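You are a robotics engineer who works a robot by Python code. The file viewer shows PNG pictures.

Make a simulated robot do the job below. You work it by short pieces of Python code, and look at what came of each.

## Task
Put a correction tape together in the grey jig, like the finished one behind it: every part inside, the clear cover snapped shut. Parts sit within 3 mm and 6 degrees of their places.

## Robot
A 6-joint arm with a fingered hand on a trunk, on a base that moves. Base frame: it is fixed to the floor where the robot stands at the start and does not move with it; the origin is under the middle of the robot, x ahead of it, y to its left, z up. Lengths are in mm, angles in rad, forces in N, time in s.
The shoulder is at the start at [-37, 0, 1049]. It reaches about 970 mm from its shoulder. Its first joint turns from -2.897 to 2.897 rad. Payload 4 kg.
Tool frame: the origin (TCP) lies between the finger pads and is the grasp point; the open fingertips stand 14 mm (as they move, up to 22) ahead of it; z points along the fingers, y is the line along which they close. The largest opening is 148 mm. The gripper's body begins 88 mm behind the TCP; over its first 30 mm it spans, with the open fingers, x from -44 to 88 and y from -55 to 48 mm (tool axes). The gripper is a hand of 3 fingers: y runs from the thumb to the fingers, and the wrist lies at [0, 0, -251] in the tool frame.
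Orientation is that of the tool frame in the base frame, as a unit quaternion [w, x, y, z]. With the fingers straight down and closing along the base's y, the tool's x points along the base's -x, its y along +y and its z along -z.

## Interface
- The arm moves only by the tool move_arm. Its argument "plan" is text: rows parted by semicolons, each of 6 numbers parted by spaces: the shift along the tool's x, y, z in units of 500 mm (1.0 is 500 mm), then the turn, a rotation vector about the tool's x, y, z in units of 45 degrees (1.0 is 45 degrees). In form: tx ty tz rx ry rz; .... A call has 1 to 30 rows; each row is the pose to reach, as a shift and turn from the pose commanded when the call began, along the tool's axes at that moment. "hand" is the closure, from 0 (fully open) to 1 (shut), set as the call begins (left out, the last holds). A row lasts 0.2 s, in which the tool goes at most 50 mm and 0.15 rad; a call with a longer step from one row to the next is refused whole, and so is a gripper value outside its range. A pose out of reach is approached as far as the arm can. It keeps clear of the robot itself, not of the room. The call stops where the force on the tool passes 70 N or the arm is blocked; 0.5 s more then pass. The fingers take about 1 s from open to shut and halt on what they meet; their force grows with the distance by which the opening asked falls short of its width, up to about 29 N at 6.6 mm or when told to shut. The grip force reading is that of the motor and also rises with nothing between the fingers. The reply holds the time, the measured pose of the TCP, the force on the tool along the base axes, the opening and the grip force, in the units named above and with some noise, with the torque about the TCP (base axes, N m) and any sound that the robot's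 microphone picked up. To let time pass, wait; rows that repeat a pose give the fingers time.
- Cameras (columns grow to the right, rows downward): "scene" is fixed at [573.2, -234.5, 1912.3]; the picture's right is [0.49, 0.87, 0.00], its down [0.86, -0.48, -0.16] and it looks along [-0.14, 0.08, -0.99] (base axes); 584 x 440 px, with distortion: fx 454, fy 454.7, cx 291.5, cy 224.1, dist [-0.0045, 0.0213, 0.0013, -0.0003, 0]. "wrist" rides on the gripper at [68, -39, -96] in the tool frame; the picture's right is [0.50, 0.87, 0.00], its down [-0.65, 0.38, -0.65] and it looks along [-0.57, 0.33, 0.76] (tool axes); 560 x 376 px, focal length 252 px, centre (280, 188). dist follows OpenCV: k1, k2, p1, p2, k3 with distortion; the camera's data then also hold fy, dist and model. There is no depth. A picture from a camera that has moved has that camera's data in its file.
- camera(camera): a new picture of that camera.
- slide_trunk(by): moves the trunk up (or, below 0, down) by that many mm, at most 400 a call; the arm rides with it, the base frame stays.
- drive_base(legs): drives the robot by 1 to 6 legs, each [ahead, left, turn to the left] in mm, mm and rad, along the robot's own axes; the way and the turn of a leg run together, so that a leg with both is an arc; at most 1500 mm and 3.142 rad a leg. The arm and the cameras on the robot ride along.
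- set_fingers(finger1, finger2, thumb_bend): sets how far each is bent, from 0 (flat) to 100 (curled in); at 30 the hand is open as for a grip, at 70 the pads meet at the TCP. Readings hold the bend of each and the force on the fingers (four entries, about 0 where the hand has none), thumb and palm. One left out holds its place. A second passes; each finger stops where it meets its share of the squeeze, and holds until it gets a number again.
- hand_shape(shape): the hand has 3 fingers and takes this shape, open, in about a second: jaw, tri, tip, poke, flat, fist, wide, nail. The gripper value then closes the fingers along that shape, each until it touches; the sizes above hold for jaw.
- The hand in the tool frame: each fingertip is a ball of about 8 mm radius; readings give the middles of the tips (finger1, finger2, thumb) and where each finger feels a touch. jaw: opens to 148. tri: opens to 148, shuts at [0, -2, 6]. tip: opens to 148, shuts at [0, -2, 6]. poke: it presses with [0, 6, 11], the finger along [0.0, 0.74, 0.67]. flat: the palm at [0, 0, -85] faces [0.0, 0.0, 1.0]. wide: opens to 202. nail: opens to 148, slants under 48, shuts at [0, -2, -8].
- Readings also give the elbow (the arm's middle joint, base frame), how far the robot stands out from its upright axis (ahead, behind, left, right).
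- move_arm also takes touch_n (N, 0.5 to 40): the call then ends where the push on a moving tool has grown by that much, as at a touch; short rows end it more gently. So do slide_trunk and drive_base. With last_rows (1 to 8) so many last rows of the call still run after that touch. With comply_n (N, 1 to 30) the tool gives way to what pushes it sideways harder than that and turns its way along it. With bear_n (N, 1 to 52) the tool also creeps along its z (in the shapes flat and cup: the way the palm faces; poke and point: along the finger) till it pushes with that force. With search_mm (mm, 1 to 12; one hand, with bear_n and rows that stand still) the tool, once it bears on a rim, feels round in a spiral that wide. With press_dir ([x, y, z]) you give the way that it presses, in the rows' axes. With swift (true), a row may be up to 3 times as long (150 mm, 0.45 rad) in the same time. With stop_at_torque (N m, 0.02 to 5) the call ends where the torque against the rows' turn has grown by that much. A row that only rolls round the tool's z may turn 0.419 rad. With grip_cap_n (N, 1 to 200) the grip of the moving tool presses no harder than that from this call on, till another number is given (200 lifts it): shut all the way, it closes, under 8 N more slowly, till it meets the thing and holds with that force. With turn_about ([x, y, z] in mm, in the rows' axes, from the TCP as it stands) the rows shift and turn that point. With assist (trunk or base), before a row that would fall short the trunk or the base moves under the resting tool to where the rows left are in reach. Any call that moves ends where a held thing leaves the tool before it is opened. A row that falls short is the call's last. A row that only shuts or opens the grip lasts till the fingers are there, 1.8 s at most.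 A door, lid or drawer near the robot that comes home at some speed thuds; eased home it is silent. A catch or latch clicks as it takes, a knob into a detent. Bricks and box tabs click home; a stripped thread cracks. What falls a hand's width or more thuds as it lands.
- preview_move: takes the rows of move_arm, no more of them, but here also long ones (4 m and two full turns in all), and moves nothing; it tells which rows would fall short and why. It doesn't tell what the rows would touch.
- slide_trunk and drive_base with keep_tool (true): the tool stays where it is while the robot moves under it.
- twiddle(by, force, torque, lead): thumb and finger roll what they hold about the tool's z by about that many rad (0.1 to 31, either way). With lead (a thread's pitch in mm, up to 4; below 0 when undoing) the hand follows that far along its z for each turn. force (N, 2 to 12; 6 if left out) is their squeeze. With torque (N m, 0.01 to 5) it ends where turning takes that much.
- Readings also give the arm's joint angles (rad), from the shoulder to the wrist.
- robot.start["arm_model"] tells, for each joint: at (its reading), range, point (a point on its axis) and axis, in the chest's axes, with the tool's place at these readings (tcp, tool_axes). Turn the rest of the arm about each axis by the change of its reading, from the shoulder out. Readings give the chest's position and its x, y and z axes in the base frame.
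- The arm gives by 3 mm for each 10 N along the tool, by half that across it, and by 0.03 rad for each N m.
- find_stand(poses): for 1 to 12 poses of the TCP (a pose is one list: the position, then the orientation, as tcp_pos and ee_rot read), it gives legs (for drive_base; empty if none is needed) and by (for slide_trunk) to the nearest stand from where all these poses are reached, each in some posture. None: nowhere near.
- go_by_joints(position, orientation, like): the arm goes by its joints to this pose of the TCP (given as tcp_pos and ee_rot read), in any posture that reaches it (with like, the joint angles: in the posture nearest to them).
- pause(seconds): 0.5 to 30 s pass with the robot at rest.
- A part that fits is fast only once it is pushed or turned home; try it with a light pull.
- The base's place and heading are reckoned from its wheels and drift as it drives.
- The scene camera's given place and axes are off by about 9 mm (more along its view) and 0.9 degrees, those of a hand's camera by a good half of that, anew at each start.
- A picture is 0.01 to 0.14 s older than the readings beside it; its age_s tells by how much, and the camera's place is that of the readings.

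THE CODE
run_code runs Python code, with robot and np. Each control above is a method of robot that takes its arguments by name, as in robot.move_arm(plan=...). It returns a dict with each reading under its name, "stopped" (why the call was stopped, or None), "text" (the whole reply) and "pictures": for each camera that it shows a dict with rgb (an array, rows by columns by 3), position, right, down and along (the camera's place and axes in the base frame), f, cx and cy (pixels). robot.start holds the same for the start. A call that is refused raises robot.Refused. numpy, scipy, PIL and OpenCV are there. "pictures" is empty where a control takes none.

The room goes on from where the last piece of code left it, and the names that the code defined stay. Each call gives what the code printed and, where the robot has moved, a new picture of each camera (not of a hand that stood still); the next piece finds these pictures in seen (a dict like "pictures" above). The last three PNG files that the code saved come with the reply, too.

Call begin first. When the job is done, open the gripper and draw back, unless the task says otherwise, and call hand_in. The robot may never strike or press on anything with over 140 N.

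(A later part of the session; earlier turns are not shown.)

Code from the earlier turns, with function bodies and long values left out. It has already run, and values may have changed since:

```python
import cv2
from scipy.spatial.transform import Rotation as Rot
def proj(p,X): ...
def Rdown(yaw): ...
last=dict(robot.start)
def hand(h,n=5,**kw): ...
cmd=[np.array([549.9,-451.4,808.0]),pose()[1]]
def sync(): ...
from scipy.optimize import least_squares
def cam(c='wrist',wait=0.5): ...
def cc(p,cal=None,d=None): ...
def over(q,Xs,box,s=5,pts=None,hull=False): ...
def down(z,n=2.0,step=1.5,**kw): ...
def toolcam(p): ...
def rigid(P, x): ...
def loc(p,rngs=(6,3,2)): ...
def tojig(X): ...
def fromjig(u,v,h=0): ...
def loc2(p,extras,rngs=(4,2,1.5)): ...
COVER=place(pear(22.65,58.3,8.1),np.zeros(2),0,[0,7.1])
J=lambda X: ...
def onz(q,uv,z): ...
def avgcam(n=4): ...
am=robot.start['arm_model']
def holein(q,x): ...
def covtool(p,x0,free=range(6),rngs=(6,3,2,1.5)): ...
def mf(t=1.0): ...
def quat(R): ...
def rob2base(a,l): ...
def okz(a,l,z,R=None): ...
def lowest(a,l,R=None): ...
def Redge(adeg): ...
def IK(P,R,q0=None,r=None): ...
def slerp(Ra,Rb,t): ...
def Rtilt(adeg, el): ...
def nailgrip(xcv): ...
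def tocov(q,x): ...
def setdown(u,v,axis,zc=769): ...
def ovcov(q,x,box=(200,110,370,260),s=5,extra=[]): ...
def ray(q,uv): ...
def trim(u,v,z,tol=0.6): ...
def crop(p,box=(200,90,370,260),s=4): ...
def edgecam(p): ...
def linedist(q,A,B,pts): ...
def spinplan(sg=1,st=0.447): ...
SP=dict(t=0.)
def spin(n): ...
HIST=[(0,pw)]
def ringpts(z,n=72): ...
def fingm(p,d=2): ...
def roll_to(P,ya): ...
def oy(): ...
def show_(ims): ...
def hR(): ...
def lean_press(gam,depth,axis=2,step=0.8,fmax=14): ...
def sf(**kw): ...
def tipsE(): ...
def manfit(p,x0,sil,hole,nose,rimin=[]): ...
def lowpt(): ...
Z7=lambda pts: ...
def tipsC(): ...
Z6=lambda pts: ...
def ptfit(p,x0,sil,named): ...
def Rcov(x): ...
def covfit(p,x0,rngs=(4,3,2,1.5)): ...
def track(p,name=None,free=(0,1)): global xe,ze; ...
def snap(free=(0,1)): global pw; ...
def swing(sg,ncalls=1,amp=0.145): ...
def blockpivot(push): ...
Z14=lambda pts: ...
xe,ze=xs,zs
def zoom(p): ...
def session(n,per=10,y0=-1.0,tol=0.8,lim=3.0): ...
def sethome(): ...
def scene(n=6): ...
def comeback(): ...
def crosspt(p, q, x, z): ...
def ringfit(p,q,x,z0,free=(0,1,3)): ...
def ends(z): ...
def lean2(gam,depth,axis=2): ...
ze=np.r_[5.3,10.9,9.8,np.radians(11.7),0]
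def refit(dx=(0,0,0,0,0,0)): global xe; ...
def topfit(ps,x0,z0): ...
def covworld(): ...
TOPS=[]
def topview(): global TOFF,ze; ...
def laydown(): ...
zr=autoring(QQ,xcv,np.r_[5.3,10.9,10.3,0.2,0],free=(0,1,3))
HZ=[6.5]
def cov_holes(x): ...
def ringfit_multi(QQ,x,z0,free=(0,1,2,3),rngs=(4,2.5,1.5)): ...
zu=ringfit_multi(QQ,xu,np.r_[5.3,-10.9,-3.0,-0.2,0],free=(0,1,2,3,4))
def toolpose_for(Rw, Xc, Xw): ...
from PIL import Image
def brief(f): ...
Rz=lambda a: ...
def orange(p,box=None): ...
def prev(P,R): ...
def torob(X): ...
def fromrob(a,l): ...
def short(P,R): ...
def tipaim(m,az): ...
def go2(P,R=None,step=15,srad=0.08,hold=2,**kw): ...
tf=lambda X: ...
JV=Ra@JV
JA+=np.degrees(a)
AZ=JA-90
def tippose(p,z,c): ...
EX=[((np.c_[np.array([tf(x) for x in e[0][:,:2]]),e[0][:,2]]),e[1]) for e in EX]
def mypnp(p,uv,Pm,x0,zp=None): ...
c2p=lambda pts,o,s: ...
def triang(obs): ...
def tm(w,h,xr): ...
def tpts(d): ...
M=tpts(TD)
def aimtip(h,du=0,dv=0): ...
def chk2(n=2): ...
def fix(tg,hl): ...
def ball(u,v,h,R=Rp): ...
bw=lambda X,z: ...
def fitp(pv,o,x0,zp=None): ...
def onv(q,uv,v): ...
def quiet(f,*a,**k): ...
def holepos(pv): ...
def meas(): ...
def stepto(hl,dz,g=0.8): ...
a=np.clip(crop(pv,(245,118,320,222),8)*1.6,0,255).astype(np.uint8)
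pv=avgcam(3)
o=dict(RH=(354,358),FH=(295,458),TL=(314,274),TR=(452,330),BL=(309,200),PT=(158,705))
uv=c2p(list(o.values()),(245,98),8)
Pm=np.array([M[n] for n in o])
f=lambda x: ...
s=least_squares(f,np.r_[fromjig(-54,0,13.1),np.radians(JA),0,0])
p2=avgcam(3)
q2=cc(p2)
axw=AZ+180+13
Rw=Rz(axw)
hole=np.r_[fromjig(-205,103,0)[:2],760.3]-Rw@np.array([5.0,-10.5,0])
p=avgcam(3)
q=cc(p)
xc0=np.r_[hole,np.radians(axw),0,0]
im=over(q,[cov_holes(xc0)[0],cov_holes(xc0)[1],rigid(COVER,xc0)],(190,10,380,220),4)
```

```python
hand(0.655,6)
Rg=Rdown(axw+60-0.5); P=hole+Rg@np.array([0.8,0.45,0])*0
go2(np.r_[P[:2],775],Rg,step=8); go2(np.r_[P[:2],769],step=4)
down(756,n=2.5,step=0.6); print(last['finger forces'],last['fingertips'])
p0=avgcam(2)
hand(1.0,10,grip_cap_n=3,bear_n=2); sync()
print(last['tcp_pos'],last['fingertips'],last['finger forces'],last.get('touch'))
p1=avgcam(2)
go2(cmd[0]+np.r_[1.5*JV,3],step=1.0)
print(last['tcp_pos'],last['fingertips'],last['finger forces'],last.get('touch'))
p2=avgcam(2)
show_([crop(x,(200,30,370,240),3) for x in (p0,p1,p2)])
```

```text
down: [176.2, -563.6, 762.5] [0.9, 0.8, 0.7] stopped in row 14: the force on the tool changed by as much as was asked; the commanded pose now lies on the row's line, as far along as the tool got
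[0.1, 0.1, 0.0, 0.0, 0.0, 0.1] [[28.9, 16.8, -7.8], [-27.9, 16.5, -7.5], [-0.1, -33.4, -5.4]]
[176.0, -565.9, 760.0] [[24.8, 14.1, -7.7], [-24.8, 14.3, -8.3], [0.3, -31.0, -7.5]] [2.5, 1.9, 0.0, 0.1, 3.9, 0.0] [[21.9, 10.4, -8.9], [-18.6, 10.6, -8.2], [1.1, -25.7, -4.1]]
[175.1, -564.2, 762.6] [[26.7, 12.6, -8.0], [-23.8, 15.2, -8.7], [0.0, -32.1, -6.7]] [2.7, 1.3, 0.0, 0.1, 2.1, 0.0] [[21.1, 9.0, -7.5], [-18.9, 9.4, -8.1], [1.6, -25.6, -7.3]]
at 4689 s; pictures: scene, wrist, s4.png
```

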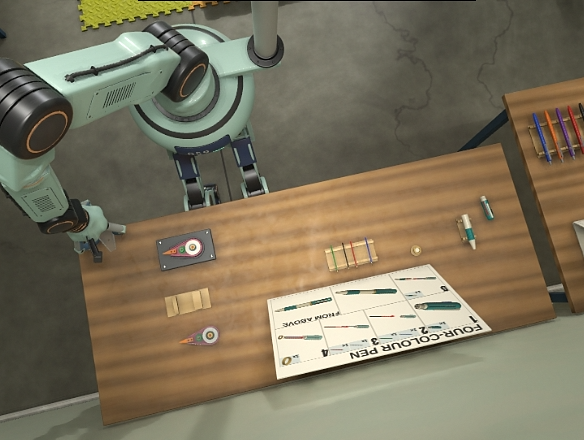

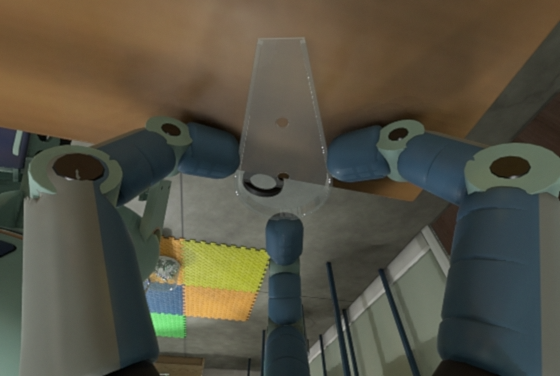

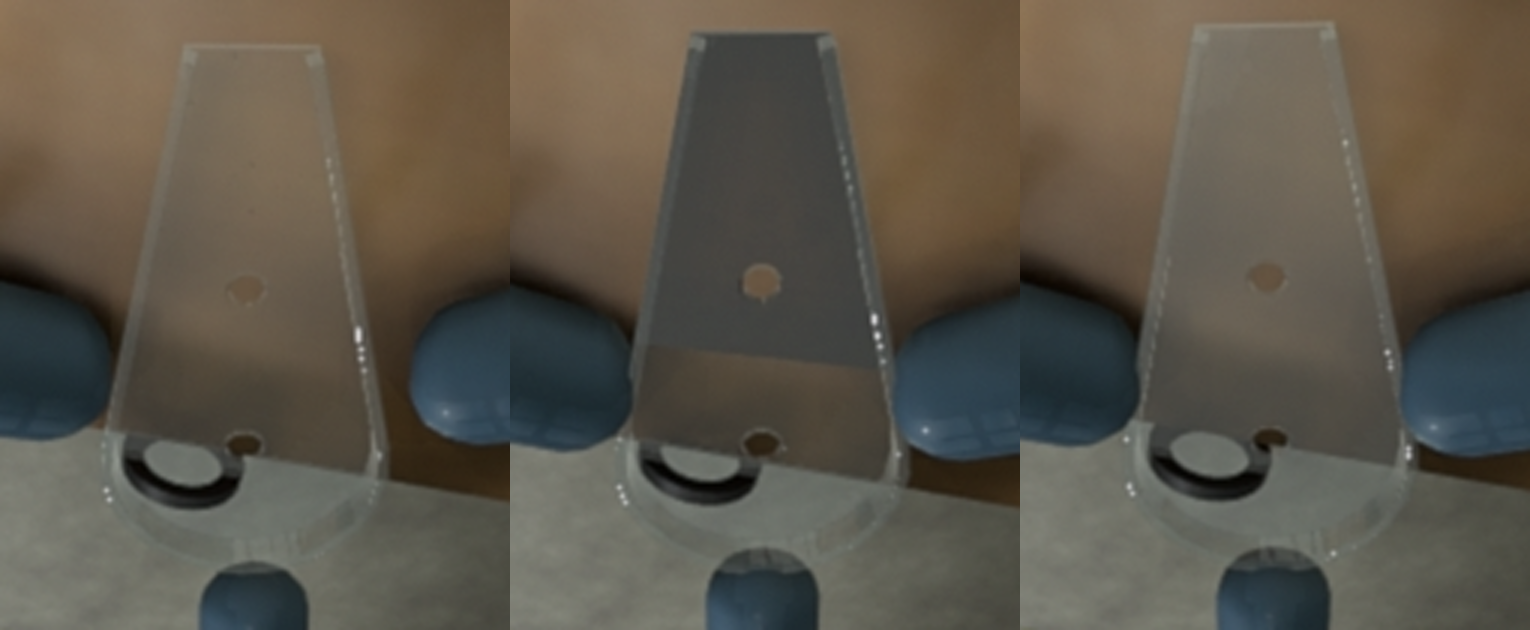

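```python
go2(cmd[0]+np.r_[1.0*JV,17],step=3)
go2(np.r_[fromjig(-190,-10,0)[:2],780],step=8)
p=avgcam(4)
xt,qt=covtool(p,np.array([0,0,0.3,np.radians(150),0,0]),rngs=(8,5,3,2,1.5))
zu2=ringfit_multi([qt],xt,zu,(0,1,3))
print(zu2,last['finger forces'],last['joint angles'])
def ovl2(qt,xt,z,box=(225,95,345,225),s=7):
    im=np.array(over(qt,list(cov_holes(xt))+[rigid(COVER,xt)],box,s))
    for L in rigid(ringpts(z).reshape(-1,3),xt).reshape(4,-1,3)[[0,1,2,3]]:
        cv2.polylines(im,[((proj(qt,L)-box[:2]+.5)*s).astype(np.int32)],True,(255,255,0),1,cv2.LINE_AA)
    return im
print(ringpts(zu).shape)
show_([ovl2(qt,xt,zu2),crop(p,(225,95,345,225),7)])
```

```text
cov n [[66, 7, 0]] med 0.15
  in tool: hole 0.0 -1.7 rim z -0.1 yaw -174.1 tilt [0.5 1.1]
  ring [ 7.53 -8.52 -2.12] [10.6  0.1] [42] med 0.13
[ 7.53 -8.52 -2.12  0.19  0.  ] [2.3, 1.3, 0.0, 0.0, 2.1, 0.1] [0.661, 0.525, 0.0, 2.061, 0.253, 0.431, 0.995]
(72, 4, 3)
at 4694 s; pictures: scene, wrist, s5.png
```

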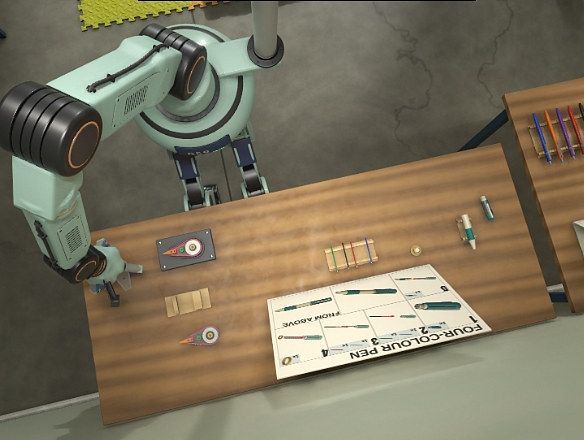

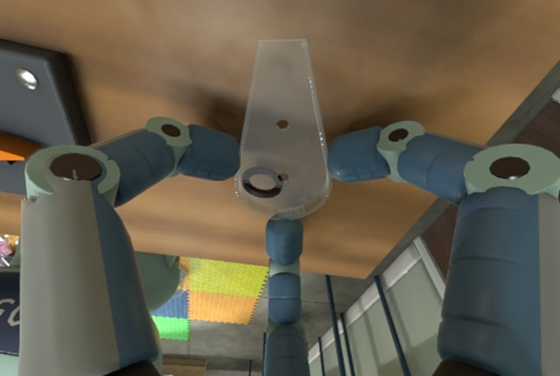

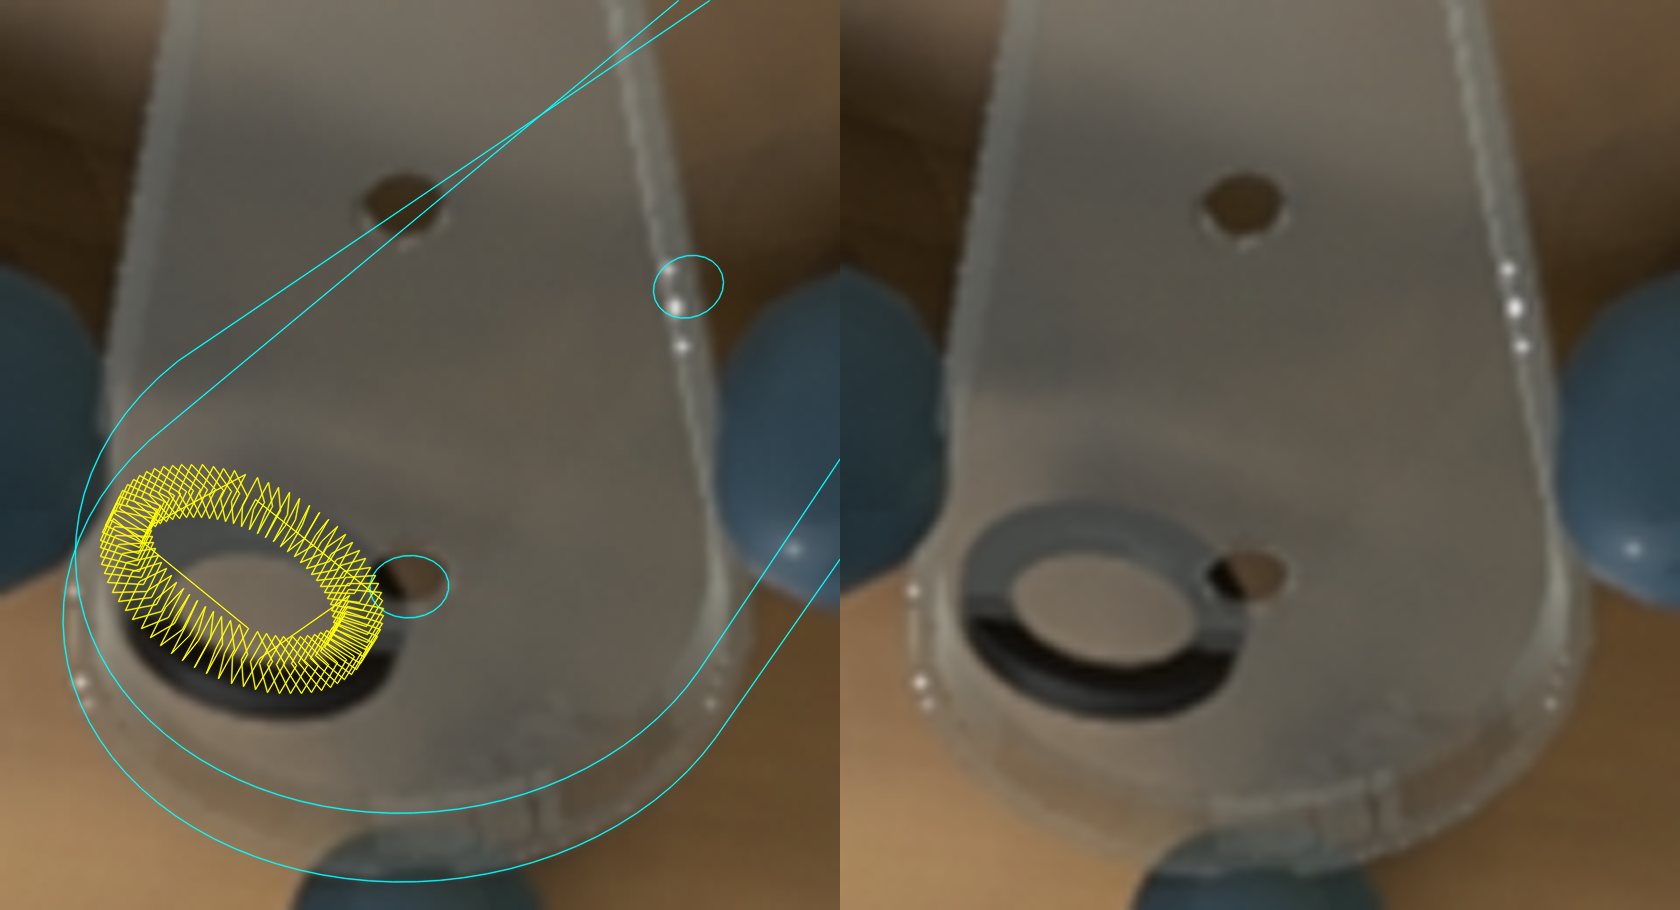

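```python
xt,qt=covtool(p,np.array([0,0,0.3,np.radians(-150),0,0]),rngs=(8,5,3,2,1.5))
zu2=ringfit_multi([qt],xt,zu,(0,1,3))
def ovl2(qt,xt,z,box=(225,95,345,225),s=7):
    im=np.array(over(qt,list(cov_holes(xt))+[rigid(COVER,xt)],box,s))
    Pn=rigid(ringpts(z).reshape(-1,3),xt).reshape(-1,4,3)
    for k in range(4):
        cv2.polylines(im,[((proj(qt,Pn[:,k])-box[:2]+.5)*s).astype(np.int32)],True,(255,255,0),1,cv2.LINE_AA)
    return im
print(xt,zu2)
show_([ovl2(qt,xt,zu2)])
```

```text
cov n [[212, 8, 0]] med 0.16
  in tool: hole -0.9 -1.1 rim z 1.4 yaw 148.8 tilt [-1.8  4.1]
  ring [  4.26 -10.13  -2.12] [-9.2  0.1] [75] med 0.28
[-0.95  1.1  -1.39 -2.6  -0.03  0.07] [  4.26 -10.13  -2.12  -0.16   0.  ]
at 4694 s; pictures: s6.png
```

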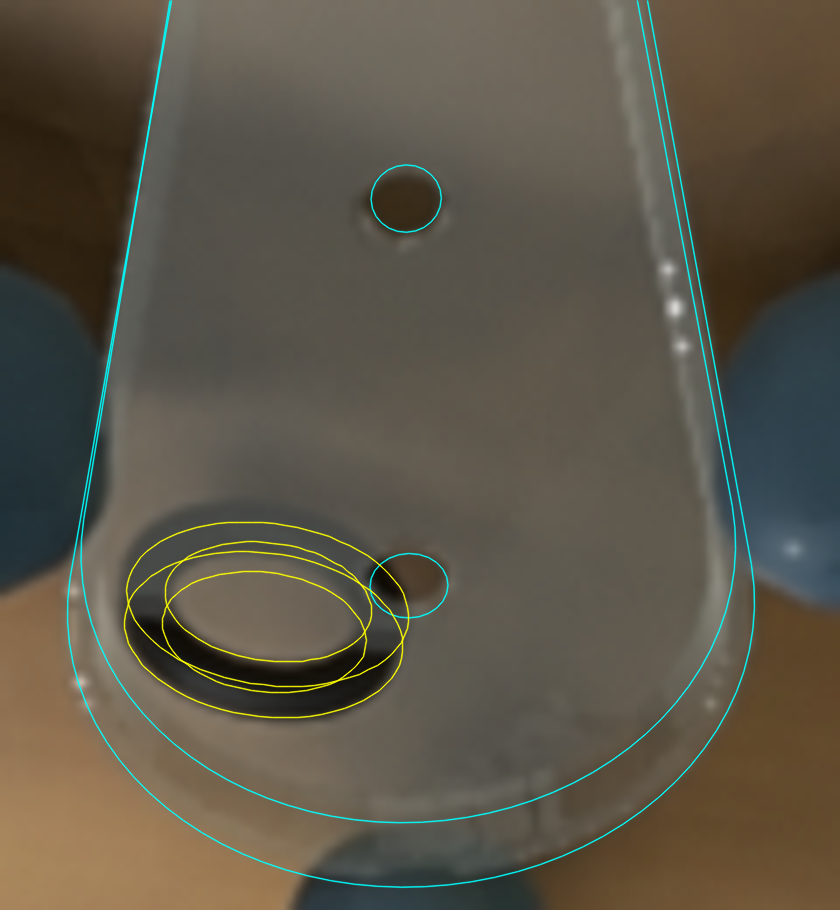

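```python
import time
print(len(HIST), len(TOPS), SP)
def desc(x,d=0):
    if isinstance(x,dict): return {k:desc(v) for k,v in list(x.items())[:4]} if d else 'dict'
    if isinstance(x,np.ndarray): return x.round(2).tolist() if x.size<10 else x.shape
    if isinstance(x,(tuple,list)): return [desc(v) for v in x[:6]]
    return x
for h in HIST[:3]+HIST[-2:]: print(desc(h,1))
print([h[0] for h in HIST])
print([desc(t) for t in TOPS][:3])
print(zr,ze,xe)
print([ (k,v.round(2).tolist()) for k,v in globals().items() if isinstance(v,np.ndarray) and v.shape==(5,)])
```

```text
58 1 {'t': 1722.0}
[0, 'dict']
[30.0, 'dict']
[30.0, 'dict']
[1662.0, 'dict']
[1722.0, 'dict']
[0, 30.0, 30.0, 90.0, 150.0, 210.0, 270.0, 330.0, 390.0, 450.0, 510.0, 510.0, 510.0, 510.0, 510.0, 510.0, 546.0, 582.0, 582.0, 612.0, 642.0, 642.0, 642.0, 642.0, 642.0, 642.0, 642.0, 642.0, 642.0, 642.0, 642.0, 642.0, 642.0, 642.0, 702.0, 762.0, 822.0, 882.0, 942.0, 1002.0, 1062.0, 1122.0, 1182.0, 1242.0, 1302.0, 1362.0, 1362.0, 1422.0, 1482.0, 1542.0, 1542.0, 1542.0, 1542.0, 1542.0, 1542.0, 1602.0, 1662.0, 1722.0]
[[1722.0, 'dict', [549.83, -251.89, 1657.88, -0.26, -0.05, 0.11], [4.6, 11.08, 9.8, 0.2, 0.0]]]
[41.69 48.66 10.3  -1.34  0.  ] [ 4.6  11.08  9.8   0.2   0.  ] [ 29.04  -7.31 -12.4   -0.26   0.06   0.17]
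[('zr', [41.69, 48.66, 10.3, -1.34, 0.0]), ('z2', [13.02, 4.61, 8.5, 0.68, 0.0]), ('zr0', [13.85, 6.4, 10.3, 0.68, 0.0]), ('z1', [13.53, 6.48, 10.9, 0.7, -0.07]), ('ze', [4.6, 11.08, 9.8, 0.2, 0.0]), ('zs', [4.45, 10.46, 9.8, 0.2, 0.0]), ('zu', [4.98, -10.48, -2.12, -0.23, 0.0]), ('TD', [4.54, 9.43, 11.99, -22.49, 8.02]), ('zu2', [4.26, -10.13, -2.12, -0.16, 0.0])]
at 4694 s; pictures: none, as the robot has not moved
```

```python
xe_s,ze_s,t_s=xe.copy(),ze.copy(),SP['t']; HZ[0]=6.5
ims=[]
for i in list(range(57,53,-1)):
    SP['t']=HIST[i][0]
    try: track(HIST[i][1])
    except Exception as e: print('ERR',e)
xe,ze=xe_s.copy(),ze_s.copy(); SP['t']=t_s; HZ[0]=0.8
sel=[0,4,7,10,17,20,33,36,39,42,45,49,57]
rows=[]
for i in sel:
    im=np.clip(crop(HIST[i][1],(200,60,360,220),2.4)*1.4,0,255).astype(np.uint8); cv2.putText(im,'%d t%d'%(i,HIST[i][0]),(3,15),0,0.5,(255,255,0),1); ims.append(im)
while len(ims)%5: ims.append(ims[0]*0)
Image.fromarray(np.vstack([np.hstack(ims[k:k+5]) for k in range(0,len(ims),5)])).save('a.png')
```

```text
t 1722 origin [16.9 -4.1 -4.6] beta 15.5 e 9.6 roll 3.4 (85, [2, 0], 7, 0.07) pinch [-33.9  -2.5]| ring [ 4.6 11.1] az 12 cost 170
t 1662 origin [16.9 -1.2 -4.7] beta 20.3 e 8.7 roll 8.8 (47, [4, 0], 13, 0.05) pinch [-32.3  -9.3]| ring [ 4.4 10.4] az 12 cost 172
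t 1602 origin [15.4 -1.4 -3.7] beta 21.0 e 8.8 roll 7.9 (56, [2, 0], 13, 0.04) pinch [-30.7  -8.4]| ring [ 4.1 10.1] az 12 cost 170
t 1542 origin [15.1 -1.9 -2.4] beta 22.0 e 6.6 roll 7.0 (56, [0, 0], 13, 0.08) pinch [-31.5  -8.3]| ring [ 4.1 10.5] az 12 cost 174
at 4694 s; pictures: a.png
```

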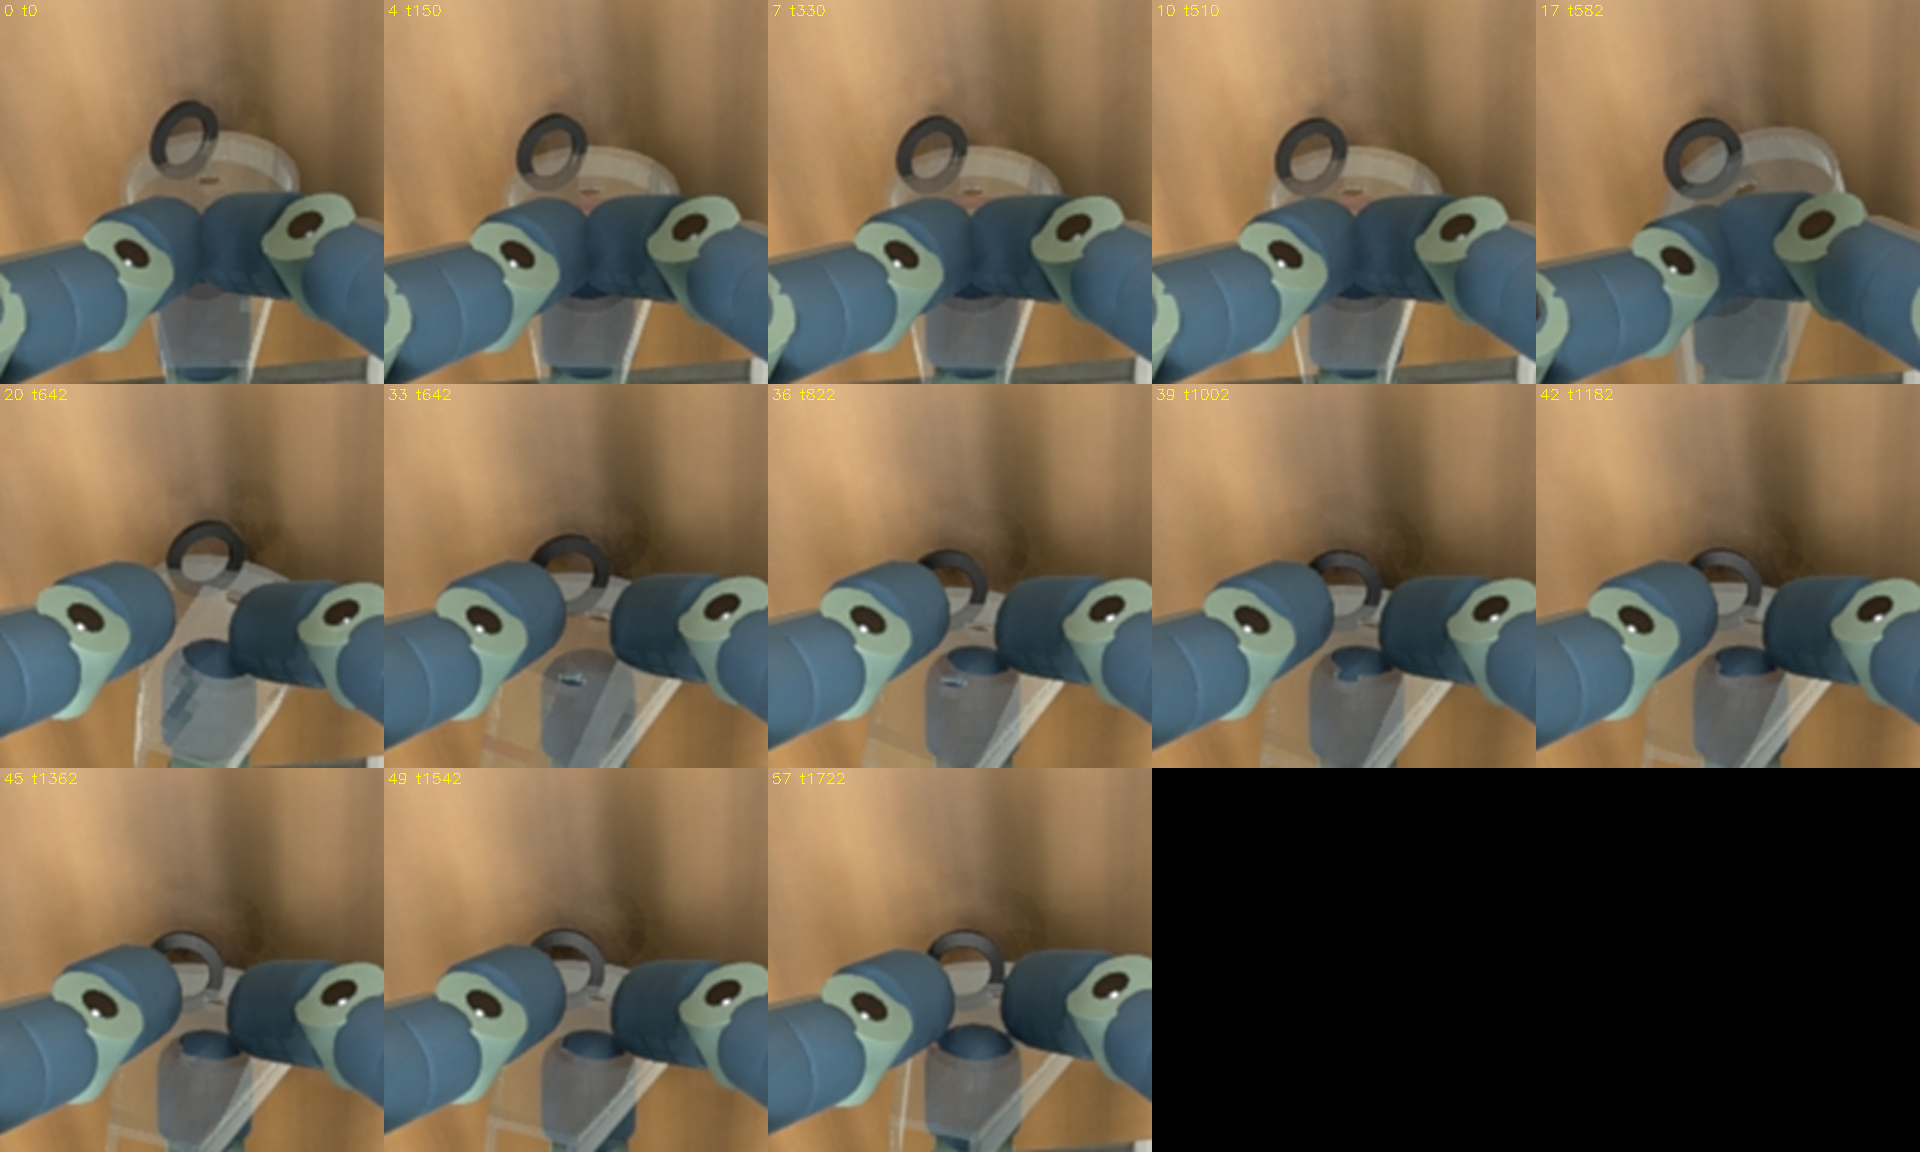

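```python
A_pt=np.array(am['point']); A_ax=np.array(am['axis']); A_at=np.array(am['at']); A_rng=np.array(am['range'])
A_ax=np.array([a/np.linalg.norm(a) if a.any() else a for a in A_ax])
A_T=np.array(am['tcp']); A_R=Rot.from_matrix(np.array(am['tool_axes']).T).as_matrix()
def rod(a,t):
    K=np.array([[0,-a[2],a[1]],[a[2],0,-a[0]],[-a[1],a[0],0]]); t=np.asarray(t)[...,None,None]
    return np.eye(3)+np.sin(t)*K+(1-np.cos(t))*(K@K)
def fkc(Q,jac=False):
    Q=np.asarray(Q,float); R=np.broadcast_to(np.eye(3),Q.shape[:-1]+(3,3)); t=np.zeros(Q.shape[:-1]+(3,)); ax=[];pt=[]
    for i in (0,1,3,4,5,6):
        ax.append(R@A_ax[i]); pt.append(R@A_pt[i]+t)
        Ri=rod(A_ax[i],Q[...,i]-A_at[i]); t=t+np.einsum('...ij,...j->...i',R,A_pt[i]-Ri@A_pt[i]); R=R@Ri
    P=R@A_T+t; Rt=R@A_R
    if not jac: return P,Rt
    Jm=np.stack([np.concatenate([np.cross(a,P-p_),a],-1) for a,p_ in zip(ax,pt)],-1)
    return P,Rt,Jm
I6=[0,1,3,4,5,6]
def ikc(P,R,q0,it=12):
    Q=np.array(np.broadcast_to(q0,P.shape[:-1]+(7,)),float)
    for _ in range(it):
        p_,r_,Jm=fkc(Q,True)
        e=np.concatenate([P-p_,Rot.from_matrix(R@np.swapaxes(r_,-1,-2)).as_rotvec()],-1)
        dq=np.linalg.solve(Jm,e[...,None])[...,0]; Q[...,I6]+=np.clip(dq,-0.5,0.5)
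        if np.abs(dq).max()<1e-8: break
    return Q
def chest():
    return np.array(last['chest position']),Rot.from_matrix(np.array(last['chest axes']).T).as_matrix()
CP,CR=chest(); P_,R_=fkc(last['joint angles']); print(CP+CR@P_,last['tcp_pos'],J(CP+CR@A_pt[1]))
ORG=np.array([15.6,-9,-3.0])
def planar_eval(j1,j2,j4,j6,wu,kap,k):
    q0=np.array([j1,j2,0,j4,0,j6,0]); d=np.array([0,wu,0,kap-wu,0,1-kap,0])
    s=np.linspace(-1,1,21)*(k/2*0.447-0.23); Q=q0+s[:,None]*d; e=1e-3
    f=lambda Q:(lambda P,R:P+R@np.array([0,0,-3.]))(*fkc(Q))
    H=(f(Q+e*d)+f(Q-e*d)-2*f(Q))/e**2; R=fkc(Q)[1]; w=np.sqrt(1.02-(s/s[-1])**2)
    return -(np.einsum('nji,nj->ni',R,H)*w[:,None]).sum(0)/w.sum(),q0,d
for k in (3,4,5,6):
  for kap in (0,0.2,0.3,0.4,0.5,0.6):
    amp=k/2*0.447; j6=2.007-0.05-amp*(1-kap)
    s=least_squares(lambda x:planar_eval(-0.3,0.4,x[0],j6,x[1],kap,k)[0],[1.9,0.82]); j4,wu=s.x
    _,q0,d=planar_eval(-0.3,0.4,j4,j6,wu,kap,k); Pw=np.array([CP+CR@fkc(q0+a*d)[0] for a in (-amp,0,amp)])
    print(k,kap,'j4 %.2f max %.2f j6 %.2f wu %.2f'%(j4,j4+amp*abs(kap-wu),j6,wu),J(Pw)[:,1].round(),Pw[:,2].round())
```

```text
[ 286.99 -569.37  778.87] [286.8, -569.6, 778.9] [  76.   334.4 1058.7]
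3 0 j4 1.96 max 2.50 j6 1.29 wu 0.81 [71. 42. 13.] [922. 898. 873.]
3 0.2 j4 1.88 max 2.29 j6 1.42 wu 0.81 [36. 33. 30.] [977. 926. 874.]
3 0.3 j4 1.88 max 2.22 j6 1.49 wu 0.81 [41. 45. 51.] [997. 937. 877.]
3 0.4 j4 1.91 max 2.19 j6 1.55 wu 0.81 [57. 68. 80.] [1012.  948.  884.]
3 0.5 j4 1.97 max 2.18 j6 1.62 wu 0.81 [ 85. 100. 116.] [1023.  959.  896.]
3 0.6 j4 2.06 max 2.20 j6 1.69 wu 0.82 [123. 140. 157.] [1033.  975.  918.]
4 0 j4 2.18 max 2.91 j6 1.06 wu 0.81 [144. 103.  64.] [886. 853. 818.]
4 0.2 j4 2.05 max 2.61 j6 1.24 wu 0.82 [77. 77. 79.] [947. 885. 821.]
4 0.3 j4 2.03 max 2.50 j6 1.33 wu 0.82 [70. 82. 97.] [975. 901. 827.]
4 0.4 j4 2.04 max 2.42 j6 1.42 wu 0.83 [ 78.  99. 123.] [997. 918. 839.]
4 0.5 j4 2.07 max 2.36 j6 1.51 wu 0.83 [ 99. 125. 155.] [1015.  936.  858.]
4 0.6 j4 2.13 max 2.34 j6 1.60 wu 0.83 [131. 159. 190.] [1030.  957.  886.]
5 0 j4 2.40 max 3.31 j6 0.84 wu 0.81 [227. 172. 122.] [864. 823. 776.]
5 0.2 j4 2.23 max 2.92 j6 1.06 wu 0.82 [123. 126. 134.] [922. 853. 780.]
5 0.3 j4 2.18 max 2.77 j6 1.17 wu 0.83 [101. 123. 150.] [954. 871. 788.]
5 0.4 j4 2.16 max 2.65 j6 1.29 wu 0.84 [ 98. 131. 172.] [983. 892. 802.]
5 0.5 j4 2.17 max 2.55 j6 1.40 wu 0.84 [110. 150. 199.] [1007.  914.  825.]
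5 0.6 j4 2.20 max 2.48 j6 1.51 wu 0.85 [137. 178. 227.] [1028.  941.  858.]
6 0 j4 2.63 max 3.72 j6 0.62 wu 0.81 [317. 245. 184.] [859. 810. 748.]
6 0.2 j4 2.40 max 3.24 j6 0.88 wu 0.82 [174. 178. 195.] [901. 830. 751.]
6 0.3 j4 2.32 max 3.04 j6 1.02 wu 0.84 [135. 165. 208.] [935. 848. 759.]
6 0.4 j4 2.28 max 2.88 j6 1.15 wu 0.85 [117. 165. 226.] [969. 870. 775.]
6 0.5 j4 2.26 max 2.74 j6 1.29 wu 0.86 [120. 176. 248.] [999. 896. 800.]
6 0.6 j4 2.27 max 2.63 j6 1.42 wu 0.86 [140. 196. 268.] [1025.  926.  836.]
at 4694 s; pictures: none, as the robot has not moved
```

```python
p=avgcam(8)
def enh(p,box,s,lo=1,hi=99):
    a=cv2.resize(p['rgbf'][box[1]:box[3],box[0]:box[2]],None,fx=s,fy=s,interpolation=cv2.INTER_CUBIC)
    g=a[...,2]/(a[...,0]+5); l,h=np.percentile(g,[lo,hi]); g=np.clip((g-l)/(h-l)*255,0,255)
    L=a.mean(-1); l,h=np.percentile(L,[8,97]); L=np.clip((L-l)/(h-l)*255,0,255)
    return np.dstack([g]*3).astype(np.uint8),np.dstack([L]*3).astype(np.uint8)
show_(list(enh(p,(222,30,346,226),6)))
print(COVER.shape,COVER[:,2].min(),COVER[:,2].max(),COVER[:,0].min(),COVER[:,0].max(),COVER[:,1].max())
```

```text
(100, 3) 0.0 7.1 -58.3 22.633110766950686 22.64819470036305
at 4695 s; pictures: scene, wrist, s0.png
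```

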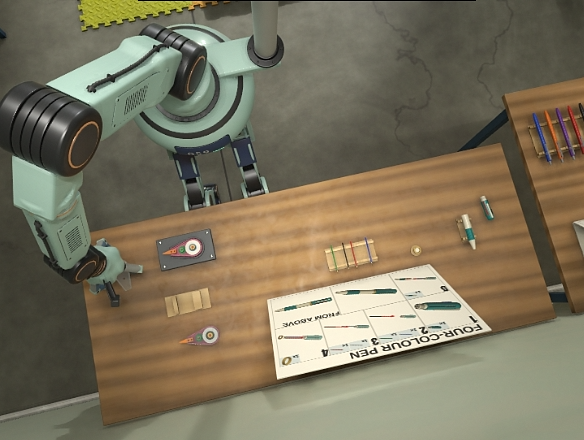

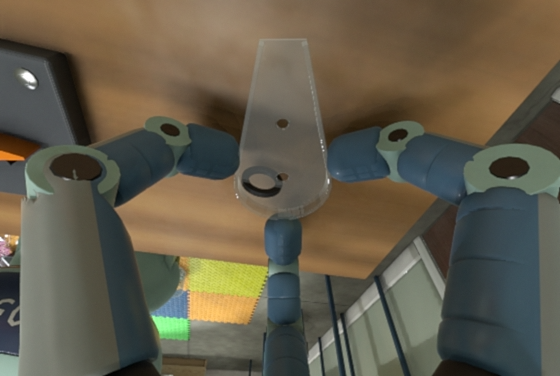

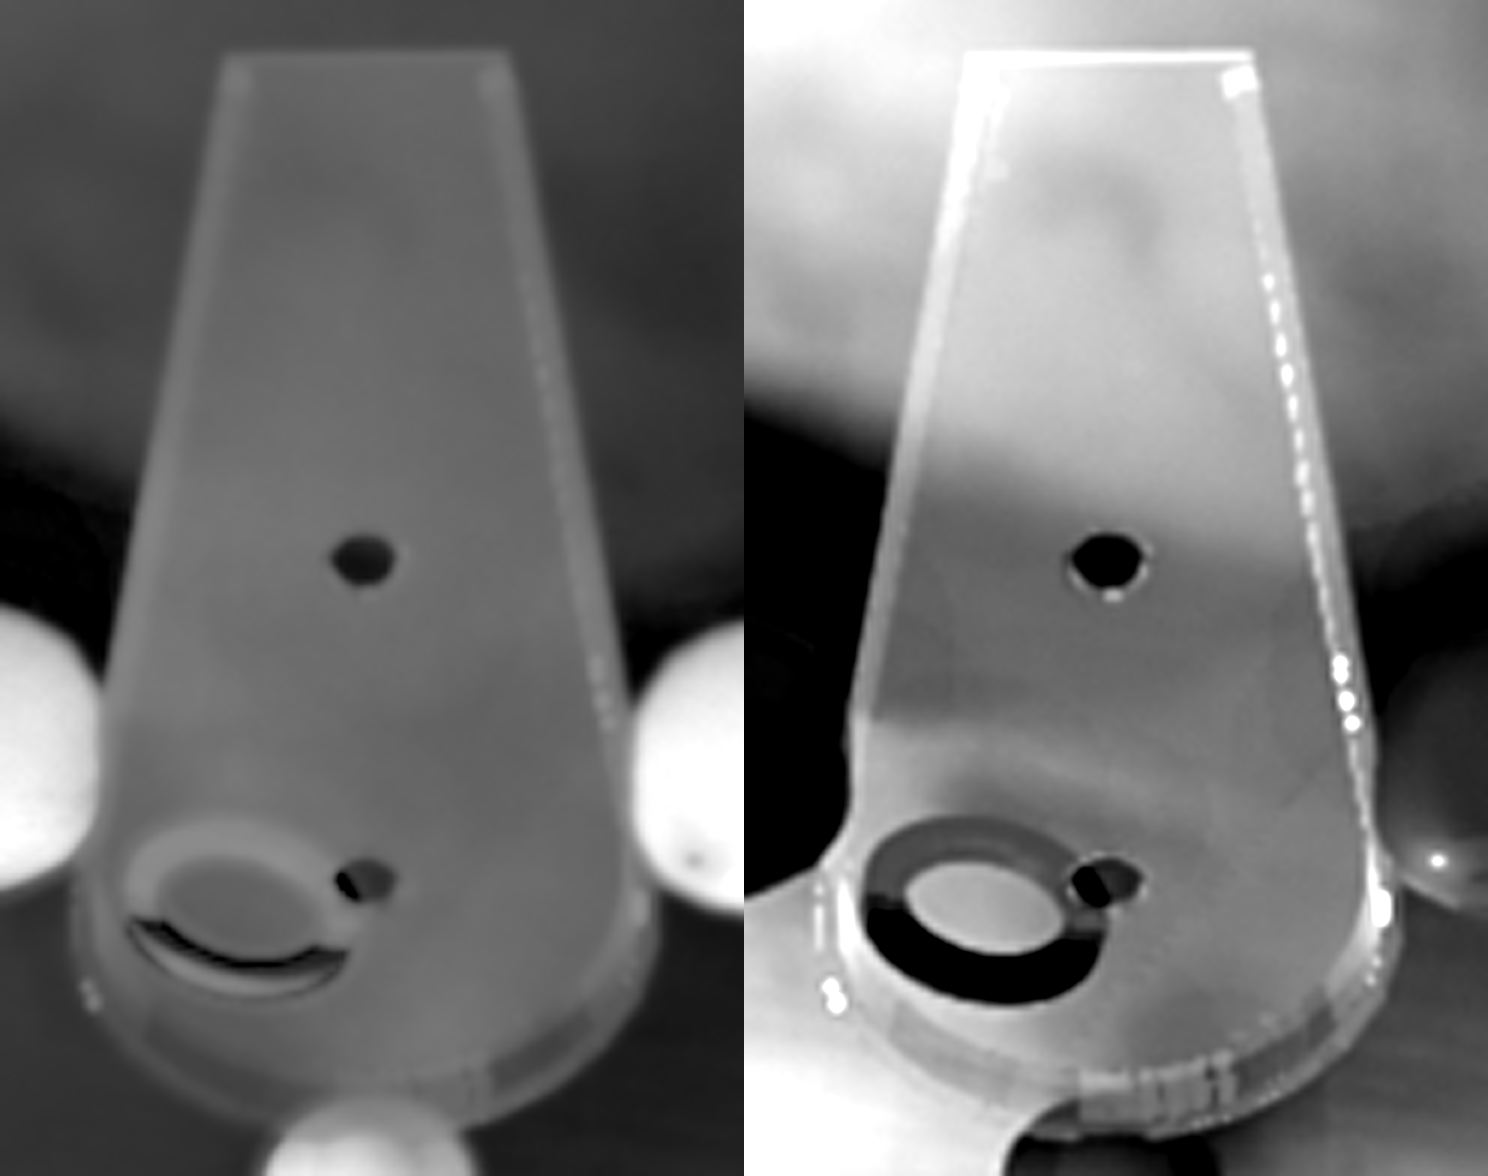

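```python
from scipy.ndimage import map_coordinates, gaussian_filter
from scipy.spatial import ConvexHull
def edges(img,P,N,rng,sign,minc):
    s=np.arange(-rng-1,rng+1.01,0.25); X=P[:,None,:]+s[None,:,None]*N[:,None,:]
    T=np.c_[-N[:,1],N[:,0]][:,None,:]
    v=sum(map_coordinates(img,[(X+t*T)[...,1],(X+t*T)[...,0]],order=1,mode='nearest') for t in (-0.5,0,0.5))/3
    g=sign*(v[:,6:]-v[:,:-6]); sc=s[3:-3]; k=np.clip(g.argmax(1),1,g.shape[1]-2); i=np.arange(len(P))
    a,b,c=g[i,k-1],g[i,k],g[i,k+1]; off=sc[k]+0.25*np.clip(0.5*(a-c)/np.minimum(a-2*b+c,-1e-9),-1,1)
    ok=(b>minc)&(g.argmax(1)==k)
    return P+off[:,None]*N,ok
TH=np.linspace(0,2*np.pi,48,endpoint=False)
SH=dict(R=22.6,xn=-58.3,wn=8.1,H=7.1,xs=-28.,rb=2.6,rs=2.4,R0=8.8,r=1.45)
def outl(S):
    # plan outline with normals
    d=np.hypot(S['xn'],S['wn']); a0=np.arctan2(S['wn'],S['xn'])-np.arccos(S['R']/d)
    t=np.linspace(-a0,a0,41); arc=np.c_[np.cos(t),np.sin(t)]; f=np.linspace(0,1,26)[1:-1,None]
    e=S['R']*arc[-1]; n=np.array([S['xn'],S['wn']]); side=e+(n-e)*f
    nose=np.c_[np.full(9,S['xn']),np.linspace(-0.8,0.8,9)*S['wn']]
    P=np.vstack([S['R']*arc,side,side*[1,-1],nose]); N=np.vstack([arc,np.tile(arc[-1],(24,1)),np.tile(arc[0],(24,1)),np.tile([-1,0],(9,1))])
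    return P,N
def cov_model(q,x,S):
    Rc=Rcov(x); C=Rc.T@(np.array(q['position'])-x[:3])
    P,N=outl(S); top=((C[:2]-P)*N).sum(1)<0
    P3=[np.c_[P,np.where(top,S['H'],0)]]; N3=[np.c_[N,np.zeros(len(N))]]; kind=[np.zeros(len(P))]
    for k,(cx,r) in enumerate(((0,S['rb']),(S['xs'],S['rs']))):
        n=np.c_[np.cos(TH[::2]),np.sin(TH[::2])]; p_=n*r+[cx,0]; top=((C[:2]-p_)*n).sum(1)>0
        P3.append(np.c_[p_,np.where(top,1.6,0)]); N3.append(np.c_[n,np.zeros(len(n))]); kind.append(np.full(len(n),k+1))
    P3=np.vstack(P3); N3=np.vstack(N3); T3=np.c_[-N3[:,1],N3[:,0],N3[:,2]]
    uv=proj(q,rigid(P3,x)); t=proj(q,rigid(P3+0.05*T3,x))-uv; n=np.c_[t[:,1],-t[:,0]]; n/=np.linalg.norm(n,axis=1)[:,None]
    n*=np.sign((n*(proj(q,rigid(P3+0.05*N3,x))-uv)).sum(1))[:,None]
    return uv,n,np.concatenate(kind)
def ring_core(z,S,th=TH):
    n=np.array([np.cos(z[3])*np.cos(z[4]),np.sin(z[3])*np.cos(z[4]),np.sin(z[4])]); c=np.array([-np.sin(z[3]),np.cos(z[3]),0]); u=np.cross(n,c)
    return z[:3]+S['R0']*(np.outer(np.cos(th),c)+np.outer(np.sin(th),u))
def ring_model(q,x,z,S):
    X=rigid(ring_core(z,S),x); uv=proj(q,X); t=proj(q,rigid(ring_core(z,S,TH+0.01),x))-uv
    n=np.c_[t[:,1],-t[:,0]]; n/=np.linalg.norm(n,axis=1)[:,None]; n*=np.sign((n*(uv-uv.mean(0))).sum(1).sum())
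    rp=(S['r']*q['f']/((X-q['position'])@q['along']))[:,None]
    return np.vstack([uv+n*rp,uv-n*rp]),np.vstack([n,-n])
def chans(p):
    a=p['rgbf']; ch=a[...,2]/(a[...,0]+5); L=np.log(a[...,0]+8)
    fm=cv2.dilate(((a[...,2]>1.12*a[...,0]+6)).astype(np.uint8),np.ones((7,7),np.uint8))
    return ch,L,fm
def inm(m,uv): return m[np.clip(uv[:,1].round().astype(int),0,375),np.clip(uv[:,0].round().astype(int),0,559)]>0
def fitcov(p,x0,z0,S=SH,freeS=(),rngs=(3,1.5,1.5),prior=None):
    q=toolcam(p); ch,L,fm=chans(p); x=np.array(x0,float); S=dict(S); sc=np.array([1,1,1,.02,.02,.02])
    for rg in rngs:
        uv,n,kd=cov_model(q,x,S); rc=proj(q,rigid(ring_core(z0,S),x))
        E,ok=edges(ch,uv,n*np.where(kd==0,-1,1)[:,None],rg,1,0.03)
        ok&=~inm(fm,uv); ok&=np.linalg.norm(uv[:,None]-rc[None],axis=2).min(1)>5.0
        def f(v):
            S2=dict(S,**dict(zip(freeS,v[6:]))); u2=cov_model(q,v[:6],S2)[0]
            return np.r_[(((u2-E)*n).sum(1)/0.2)[ok],[] if prior is None else (v[:6]-prior[0])/prior[1]]
        s=least_squares(f,np.r_[x,[S[k] for k in freeS]],loss='soft_l1',x_scale=np.r_[sc,np.ones(len(freeS))]); x=s.x[:6]; S.update(zip(freeS,s.x[6:]))
    return x,S,[int((ok&(kd==k)).sum()) for k in range(3)],np.sqrt(np.mean((s.fun[:ok.sum()]*0.2)**2))
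def fitring(p,x,z0,S=SH,free=(0,1,3),freeS=(),rngs=(3,1.5,1.5)):
    q=toolcam(p); ch,L,fm=chans(p); z=np.array(z0,float); S=dict(S); free=list(free)
    for rg in rngs:
        uv,n=ring_model(q,x,z,S); E,ok=edges(L,uv,n,rg,1,0.06); ok&=~inm(fm,uv)
        hs=proj(q,rigid(np.array([[0,0,.8],[S['xs'],0,.8]]),x)); ok&=np.linalg.norm(uv[:,None]-hs[None],axis=2).min(1)>7.5
        def f(v):
            z2=z.copy(); z2[free]=v[:len(free)]; return (((ring_model(q,x,z2,dict(S,**dict(zip(freeS,v[len(free):]))))[0]-E)*n).sum(1)/0.2)[ok]
        s=least_squares(f,np.r_[z[free],[S[k] for k in freeS]],loss='soft_l1'); z[free]=s.x[:len(free)]; S.update(zip(freeS,s.x[len(free):]))
    return z,S,int(ok.sum()),np.sqrt(np.mean((s.fun*0.2)**2))
def drawfit(p,x,z,S=SH,box=(222,30,346,226),s=5):
    q=toolcam(p); im=np.clip(crop(p,box,s)*1.6,0,255).astype(np.uint8)
    for uv,col in ((cov_model(q,x,S)[0],(0,255,255)),(ring_model(q,x,z,S)[0],(255,255,0))):
        for X in (uv-box[:2]+.5)*s: cv2.circle(im,(int(X[0]*16),int(X[1]*16)),16,col,-1,cv2.LINE_AA,4)
    return im
x1,S1,n1,r1=fitcov(p,xt,zu2,freeS=('rb','rs')); print(x1[:3],np.degrees(x1[3:]),S1,n1,r1)
x2,S2,n2,r2=fitcov(p,x1,zu2,S1,freeS=('rb','rs','xs','xn','wn','H')); print(x2[:3],np.degrees(x2[3:]),S2,n2,r2)
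z2_,S3,n3,r3=fitring(p,x2,zu2,S2,free=(0,1,3,4),freeS=('r','R0'),rngs=(4,2,1.5,1.5)); print(z2_[:3],np.degrees(z2_[3:]),S3,n3,r3)
show_([drawfit(p,x1,zu2,S1),drawfit(p,x2,z2_,S3)])
```

```text
[-0.64  1.65 -1.01] [-149.15   -1.38    2.25] {'R': 22.6, 'xn': -58.3, 'wn': 8.1, 'H': 7.1, 'xs': -28.0, 'rb': np.float64(2.4385952224305485), 'rs': np.float64(2.168524176745673), 'R0': 8.8, 'r': 1.45} [71, 9, 24] 0.4477147215537296
[ 0.28  2.28 -0.65] [-149.32   -1.43    2.1 ] {'R': 22.6, 'xn': np.float64(-57.29743731882169), 'wn': np.float64(7.701104070623739), 'H': np.float64(7.697638580898704), 'xs': np.float64(-27.088122103621064), 'rb': np.float64(2.7129083769134317), 'rs': np.float64(2.1597045066668943), 'R0': 8.8, 'r': 1.45} [72, 12, 24] 0.18042146366747447
[  4.59 -10.11  -2.12] [-13.25  -5.65] {'R': 22.6, 'xn': np.float64(-57.29743731882169), 'wn': np.float64(7.701104070623739), 'H': np.float64(7.697638580898704), 'xs': np.float64(-27.088122103621064), 'rb': np.float64(2.7129083769134317), 'rs': np.float64(2.1597045066668943), 'R0': np.float64(8.498198669962298), 'r': np.float64(1.854999346641933)} 89 0.2656448159132286
at 4695 s; pictures: s1.png
```

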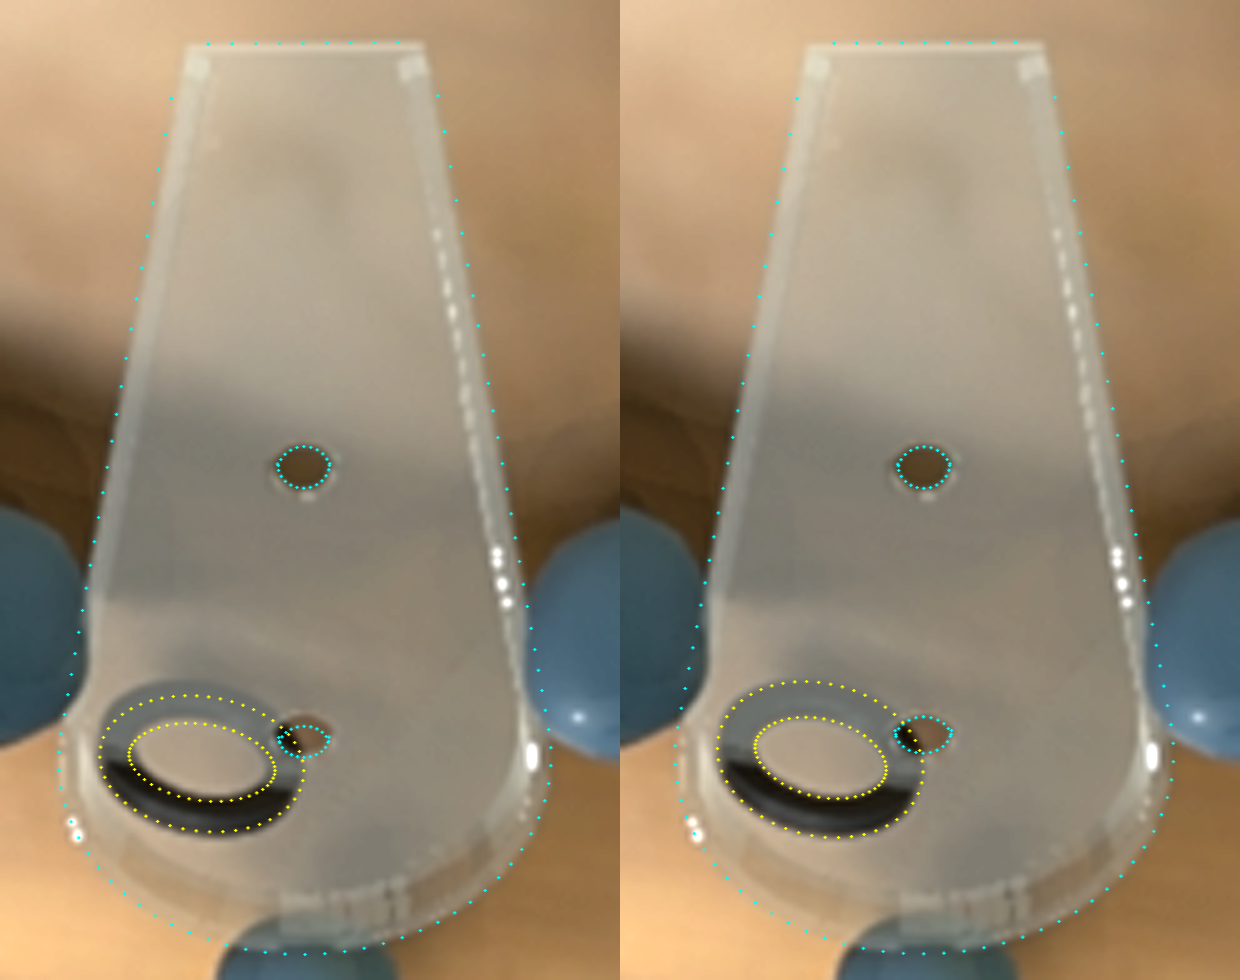

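```python
SH.update({k:float(v) for k,v in S3.items()}); xt=x2.copy(); zu=z2_.copy()
ps=cam('scene')
for px in [(324,250),(328,272),(268,299),(430,265),(214,229),(216,259)]:
    print(px,J(onz(ps,px,762))[0][:2].round())
LOG=[]
def measure(tag='',n=3,free=(0,1,3),verbose=True):
    global xt,zu,pm
    pm=avgcam(n)
    x,_,nc,rc=fitcov(pm,xt,zu,rngs=(4,2,1.5,1.5))
    z,_,nr,rr=fitring(pm,x,zu,free=free,rngs=(3,1.5,1.5))
    xt,zu=x,z; LOG.append(dict(t=last['time_s'],T=SP['t'],x=x.copy(),z=z.copy(),tag=tag))
    if verbose: print('%s t%d hand %s %s %s %.2f | ring %.2f %.2f az %.1f %d %.2f | f %s'%(tag,SP['t'],x[:3].round(2),np.degrees(x[3:]).round(1),nc,rc,z[0],z[1],np.degrees(z[3]),nr,rr,[last['finger forces'][i] for i in (0,1,4)]))
    return x,z
SP['t']=0
measure('a'); 
go2(np.r_[fromjig(-190,-72,0)[:2],815],step=10); measure('b')
go2(np.r_[fromjig(190,-65,0)[:2],815],step=12); 
go2(np.r_[fromjig(190,-20,0)[:2],815],step=12); measure('c')
print(last['joint angles'])
```

```text
(324, 250) [322. -89.]
(328, 272) [ 319. -145.]
(268, 299) [ 158. -180.]
(430, 265) [ 576. -181.]
(214, 229) [58. 22.]
(216, 259) [ 49. -54.]
a t0 hand [ 0.27  2.28 -0.64] [-149.3   -1.4    2.1] [73, 13, 24] 0.18 | ring 4.57 -10.10 az -13.3 89 0.27 | f [2.0, 1.7, 2.0]
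b t0 hand [ 0.44  2.17 -0.81] [-148.6   -1.3    3. ] [72, 14, 24] 0.32 | ring 4.40 -10.13 az -13.0 89 0.28 | f [2.1, 1.5, 1.4]
c t0 hand [ 0.3   1.92 -1.  ] [-149.2   -1.8    2.1] [73, 13, 24] 0.32 | ring 4.60 -10.18 az -13.2 89 0.26 | f [2.2, 1.2, 2.2]
[-0.311, 0.326, 0.0, 2.267, -0.141, 0.387, 2.316]
at 4708 s; pictures: scene, wrist
```

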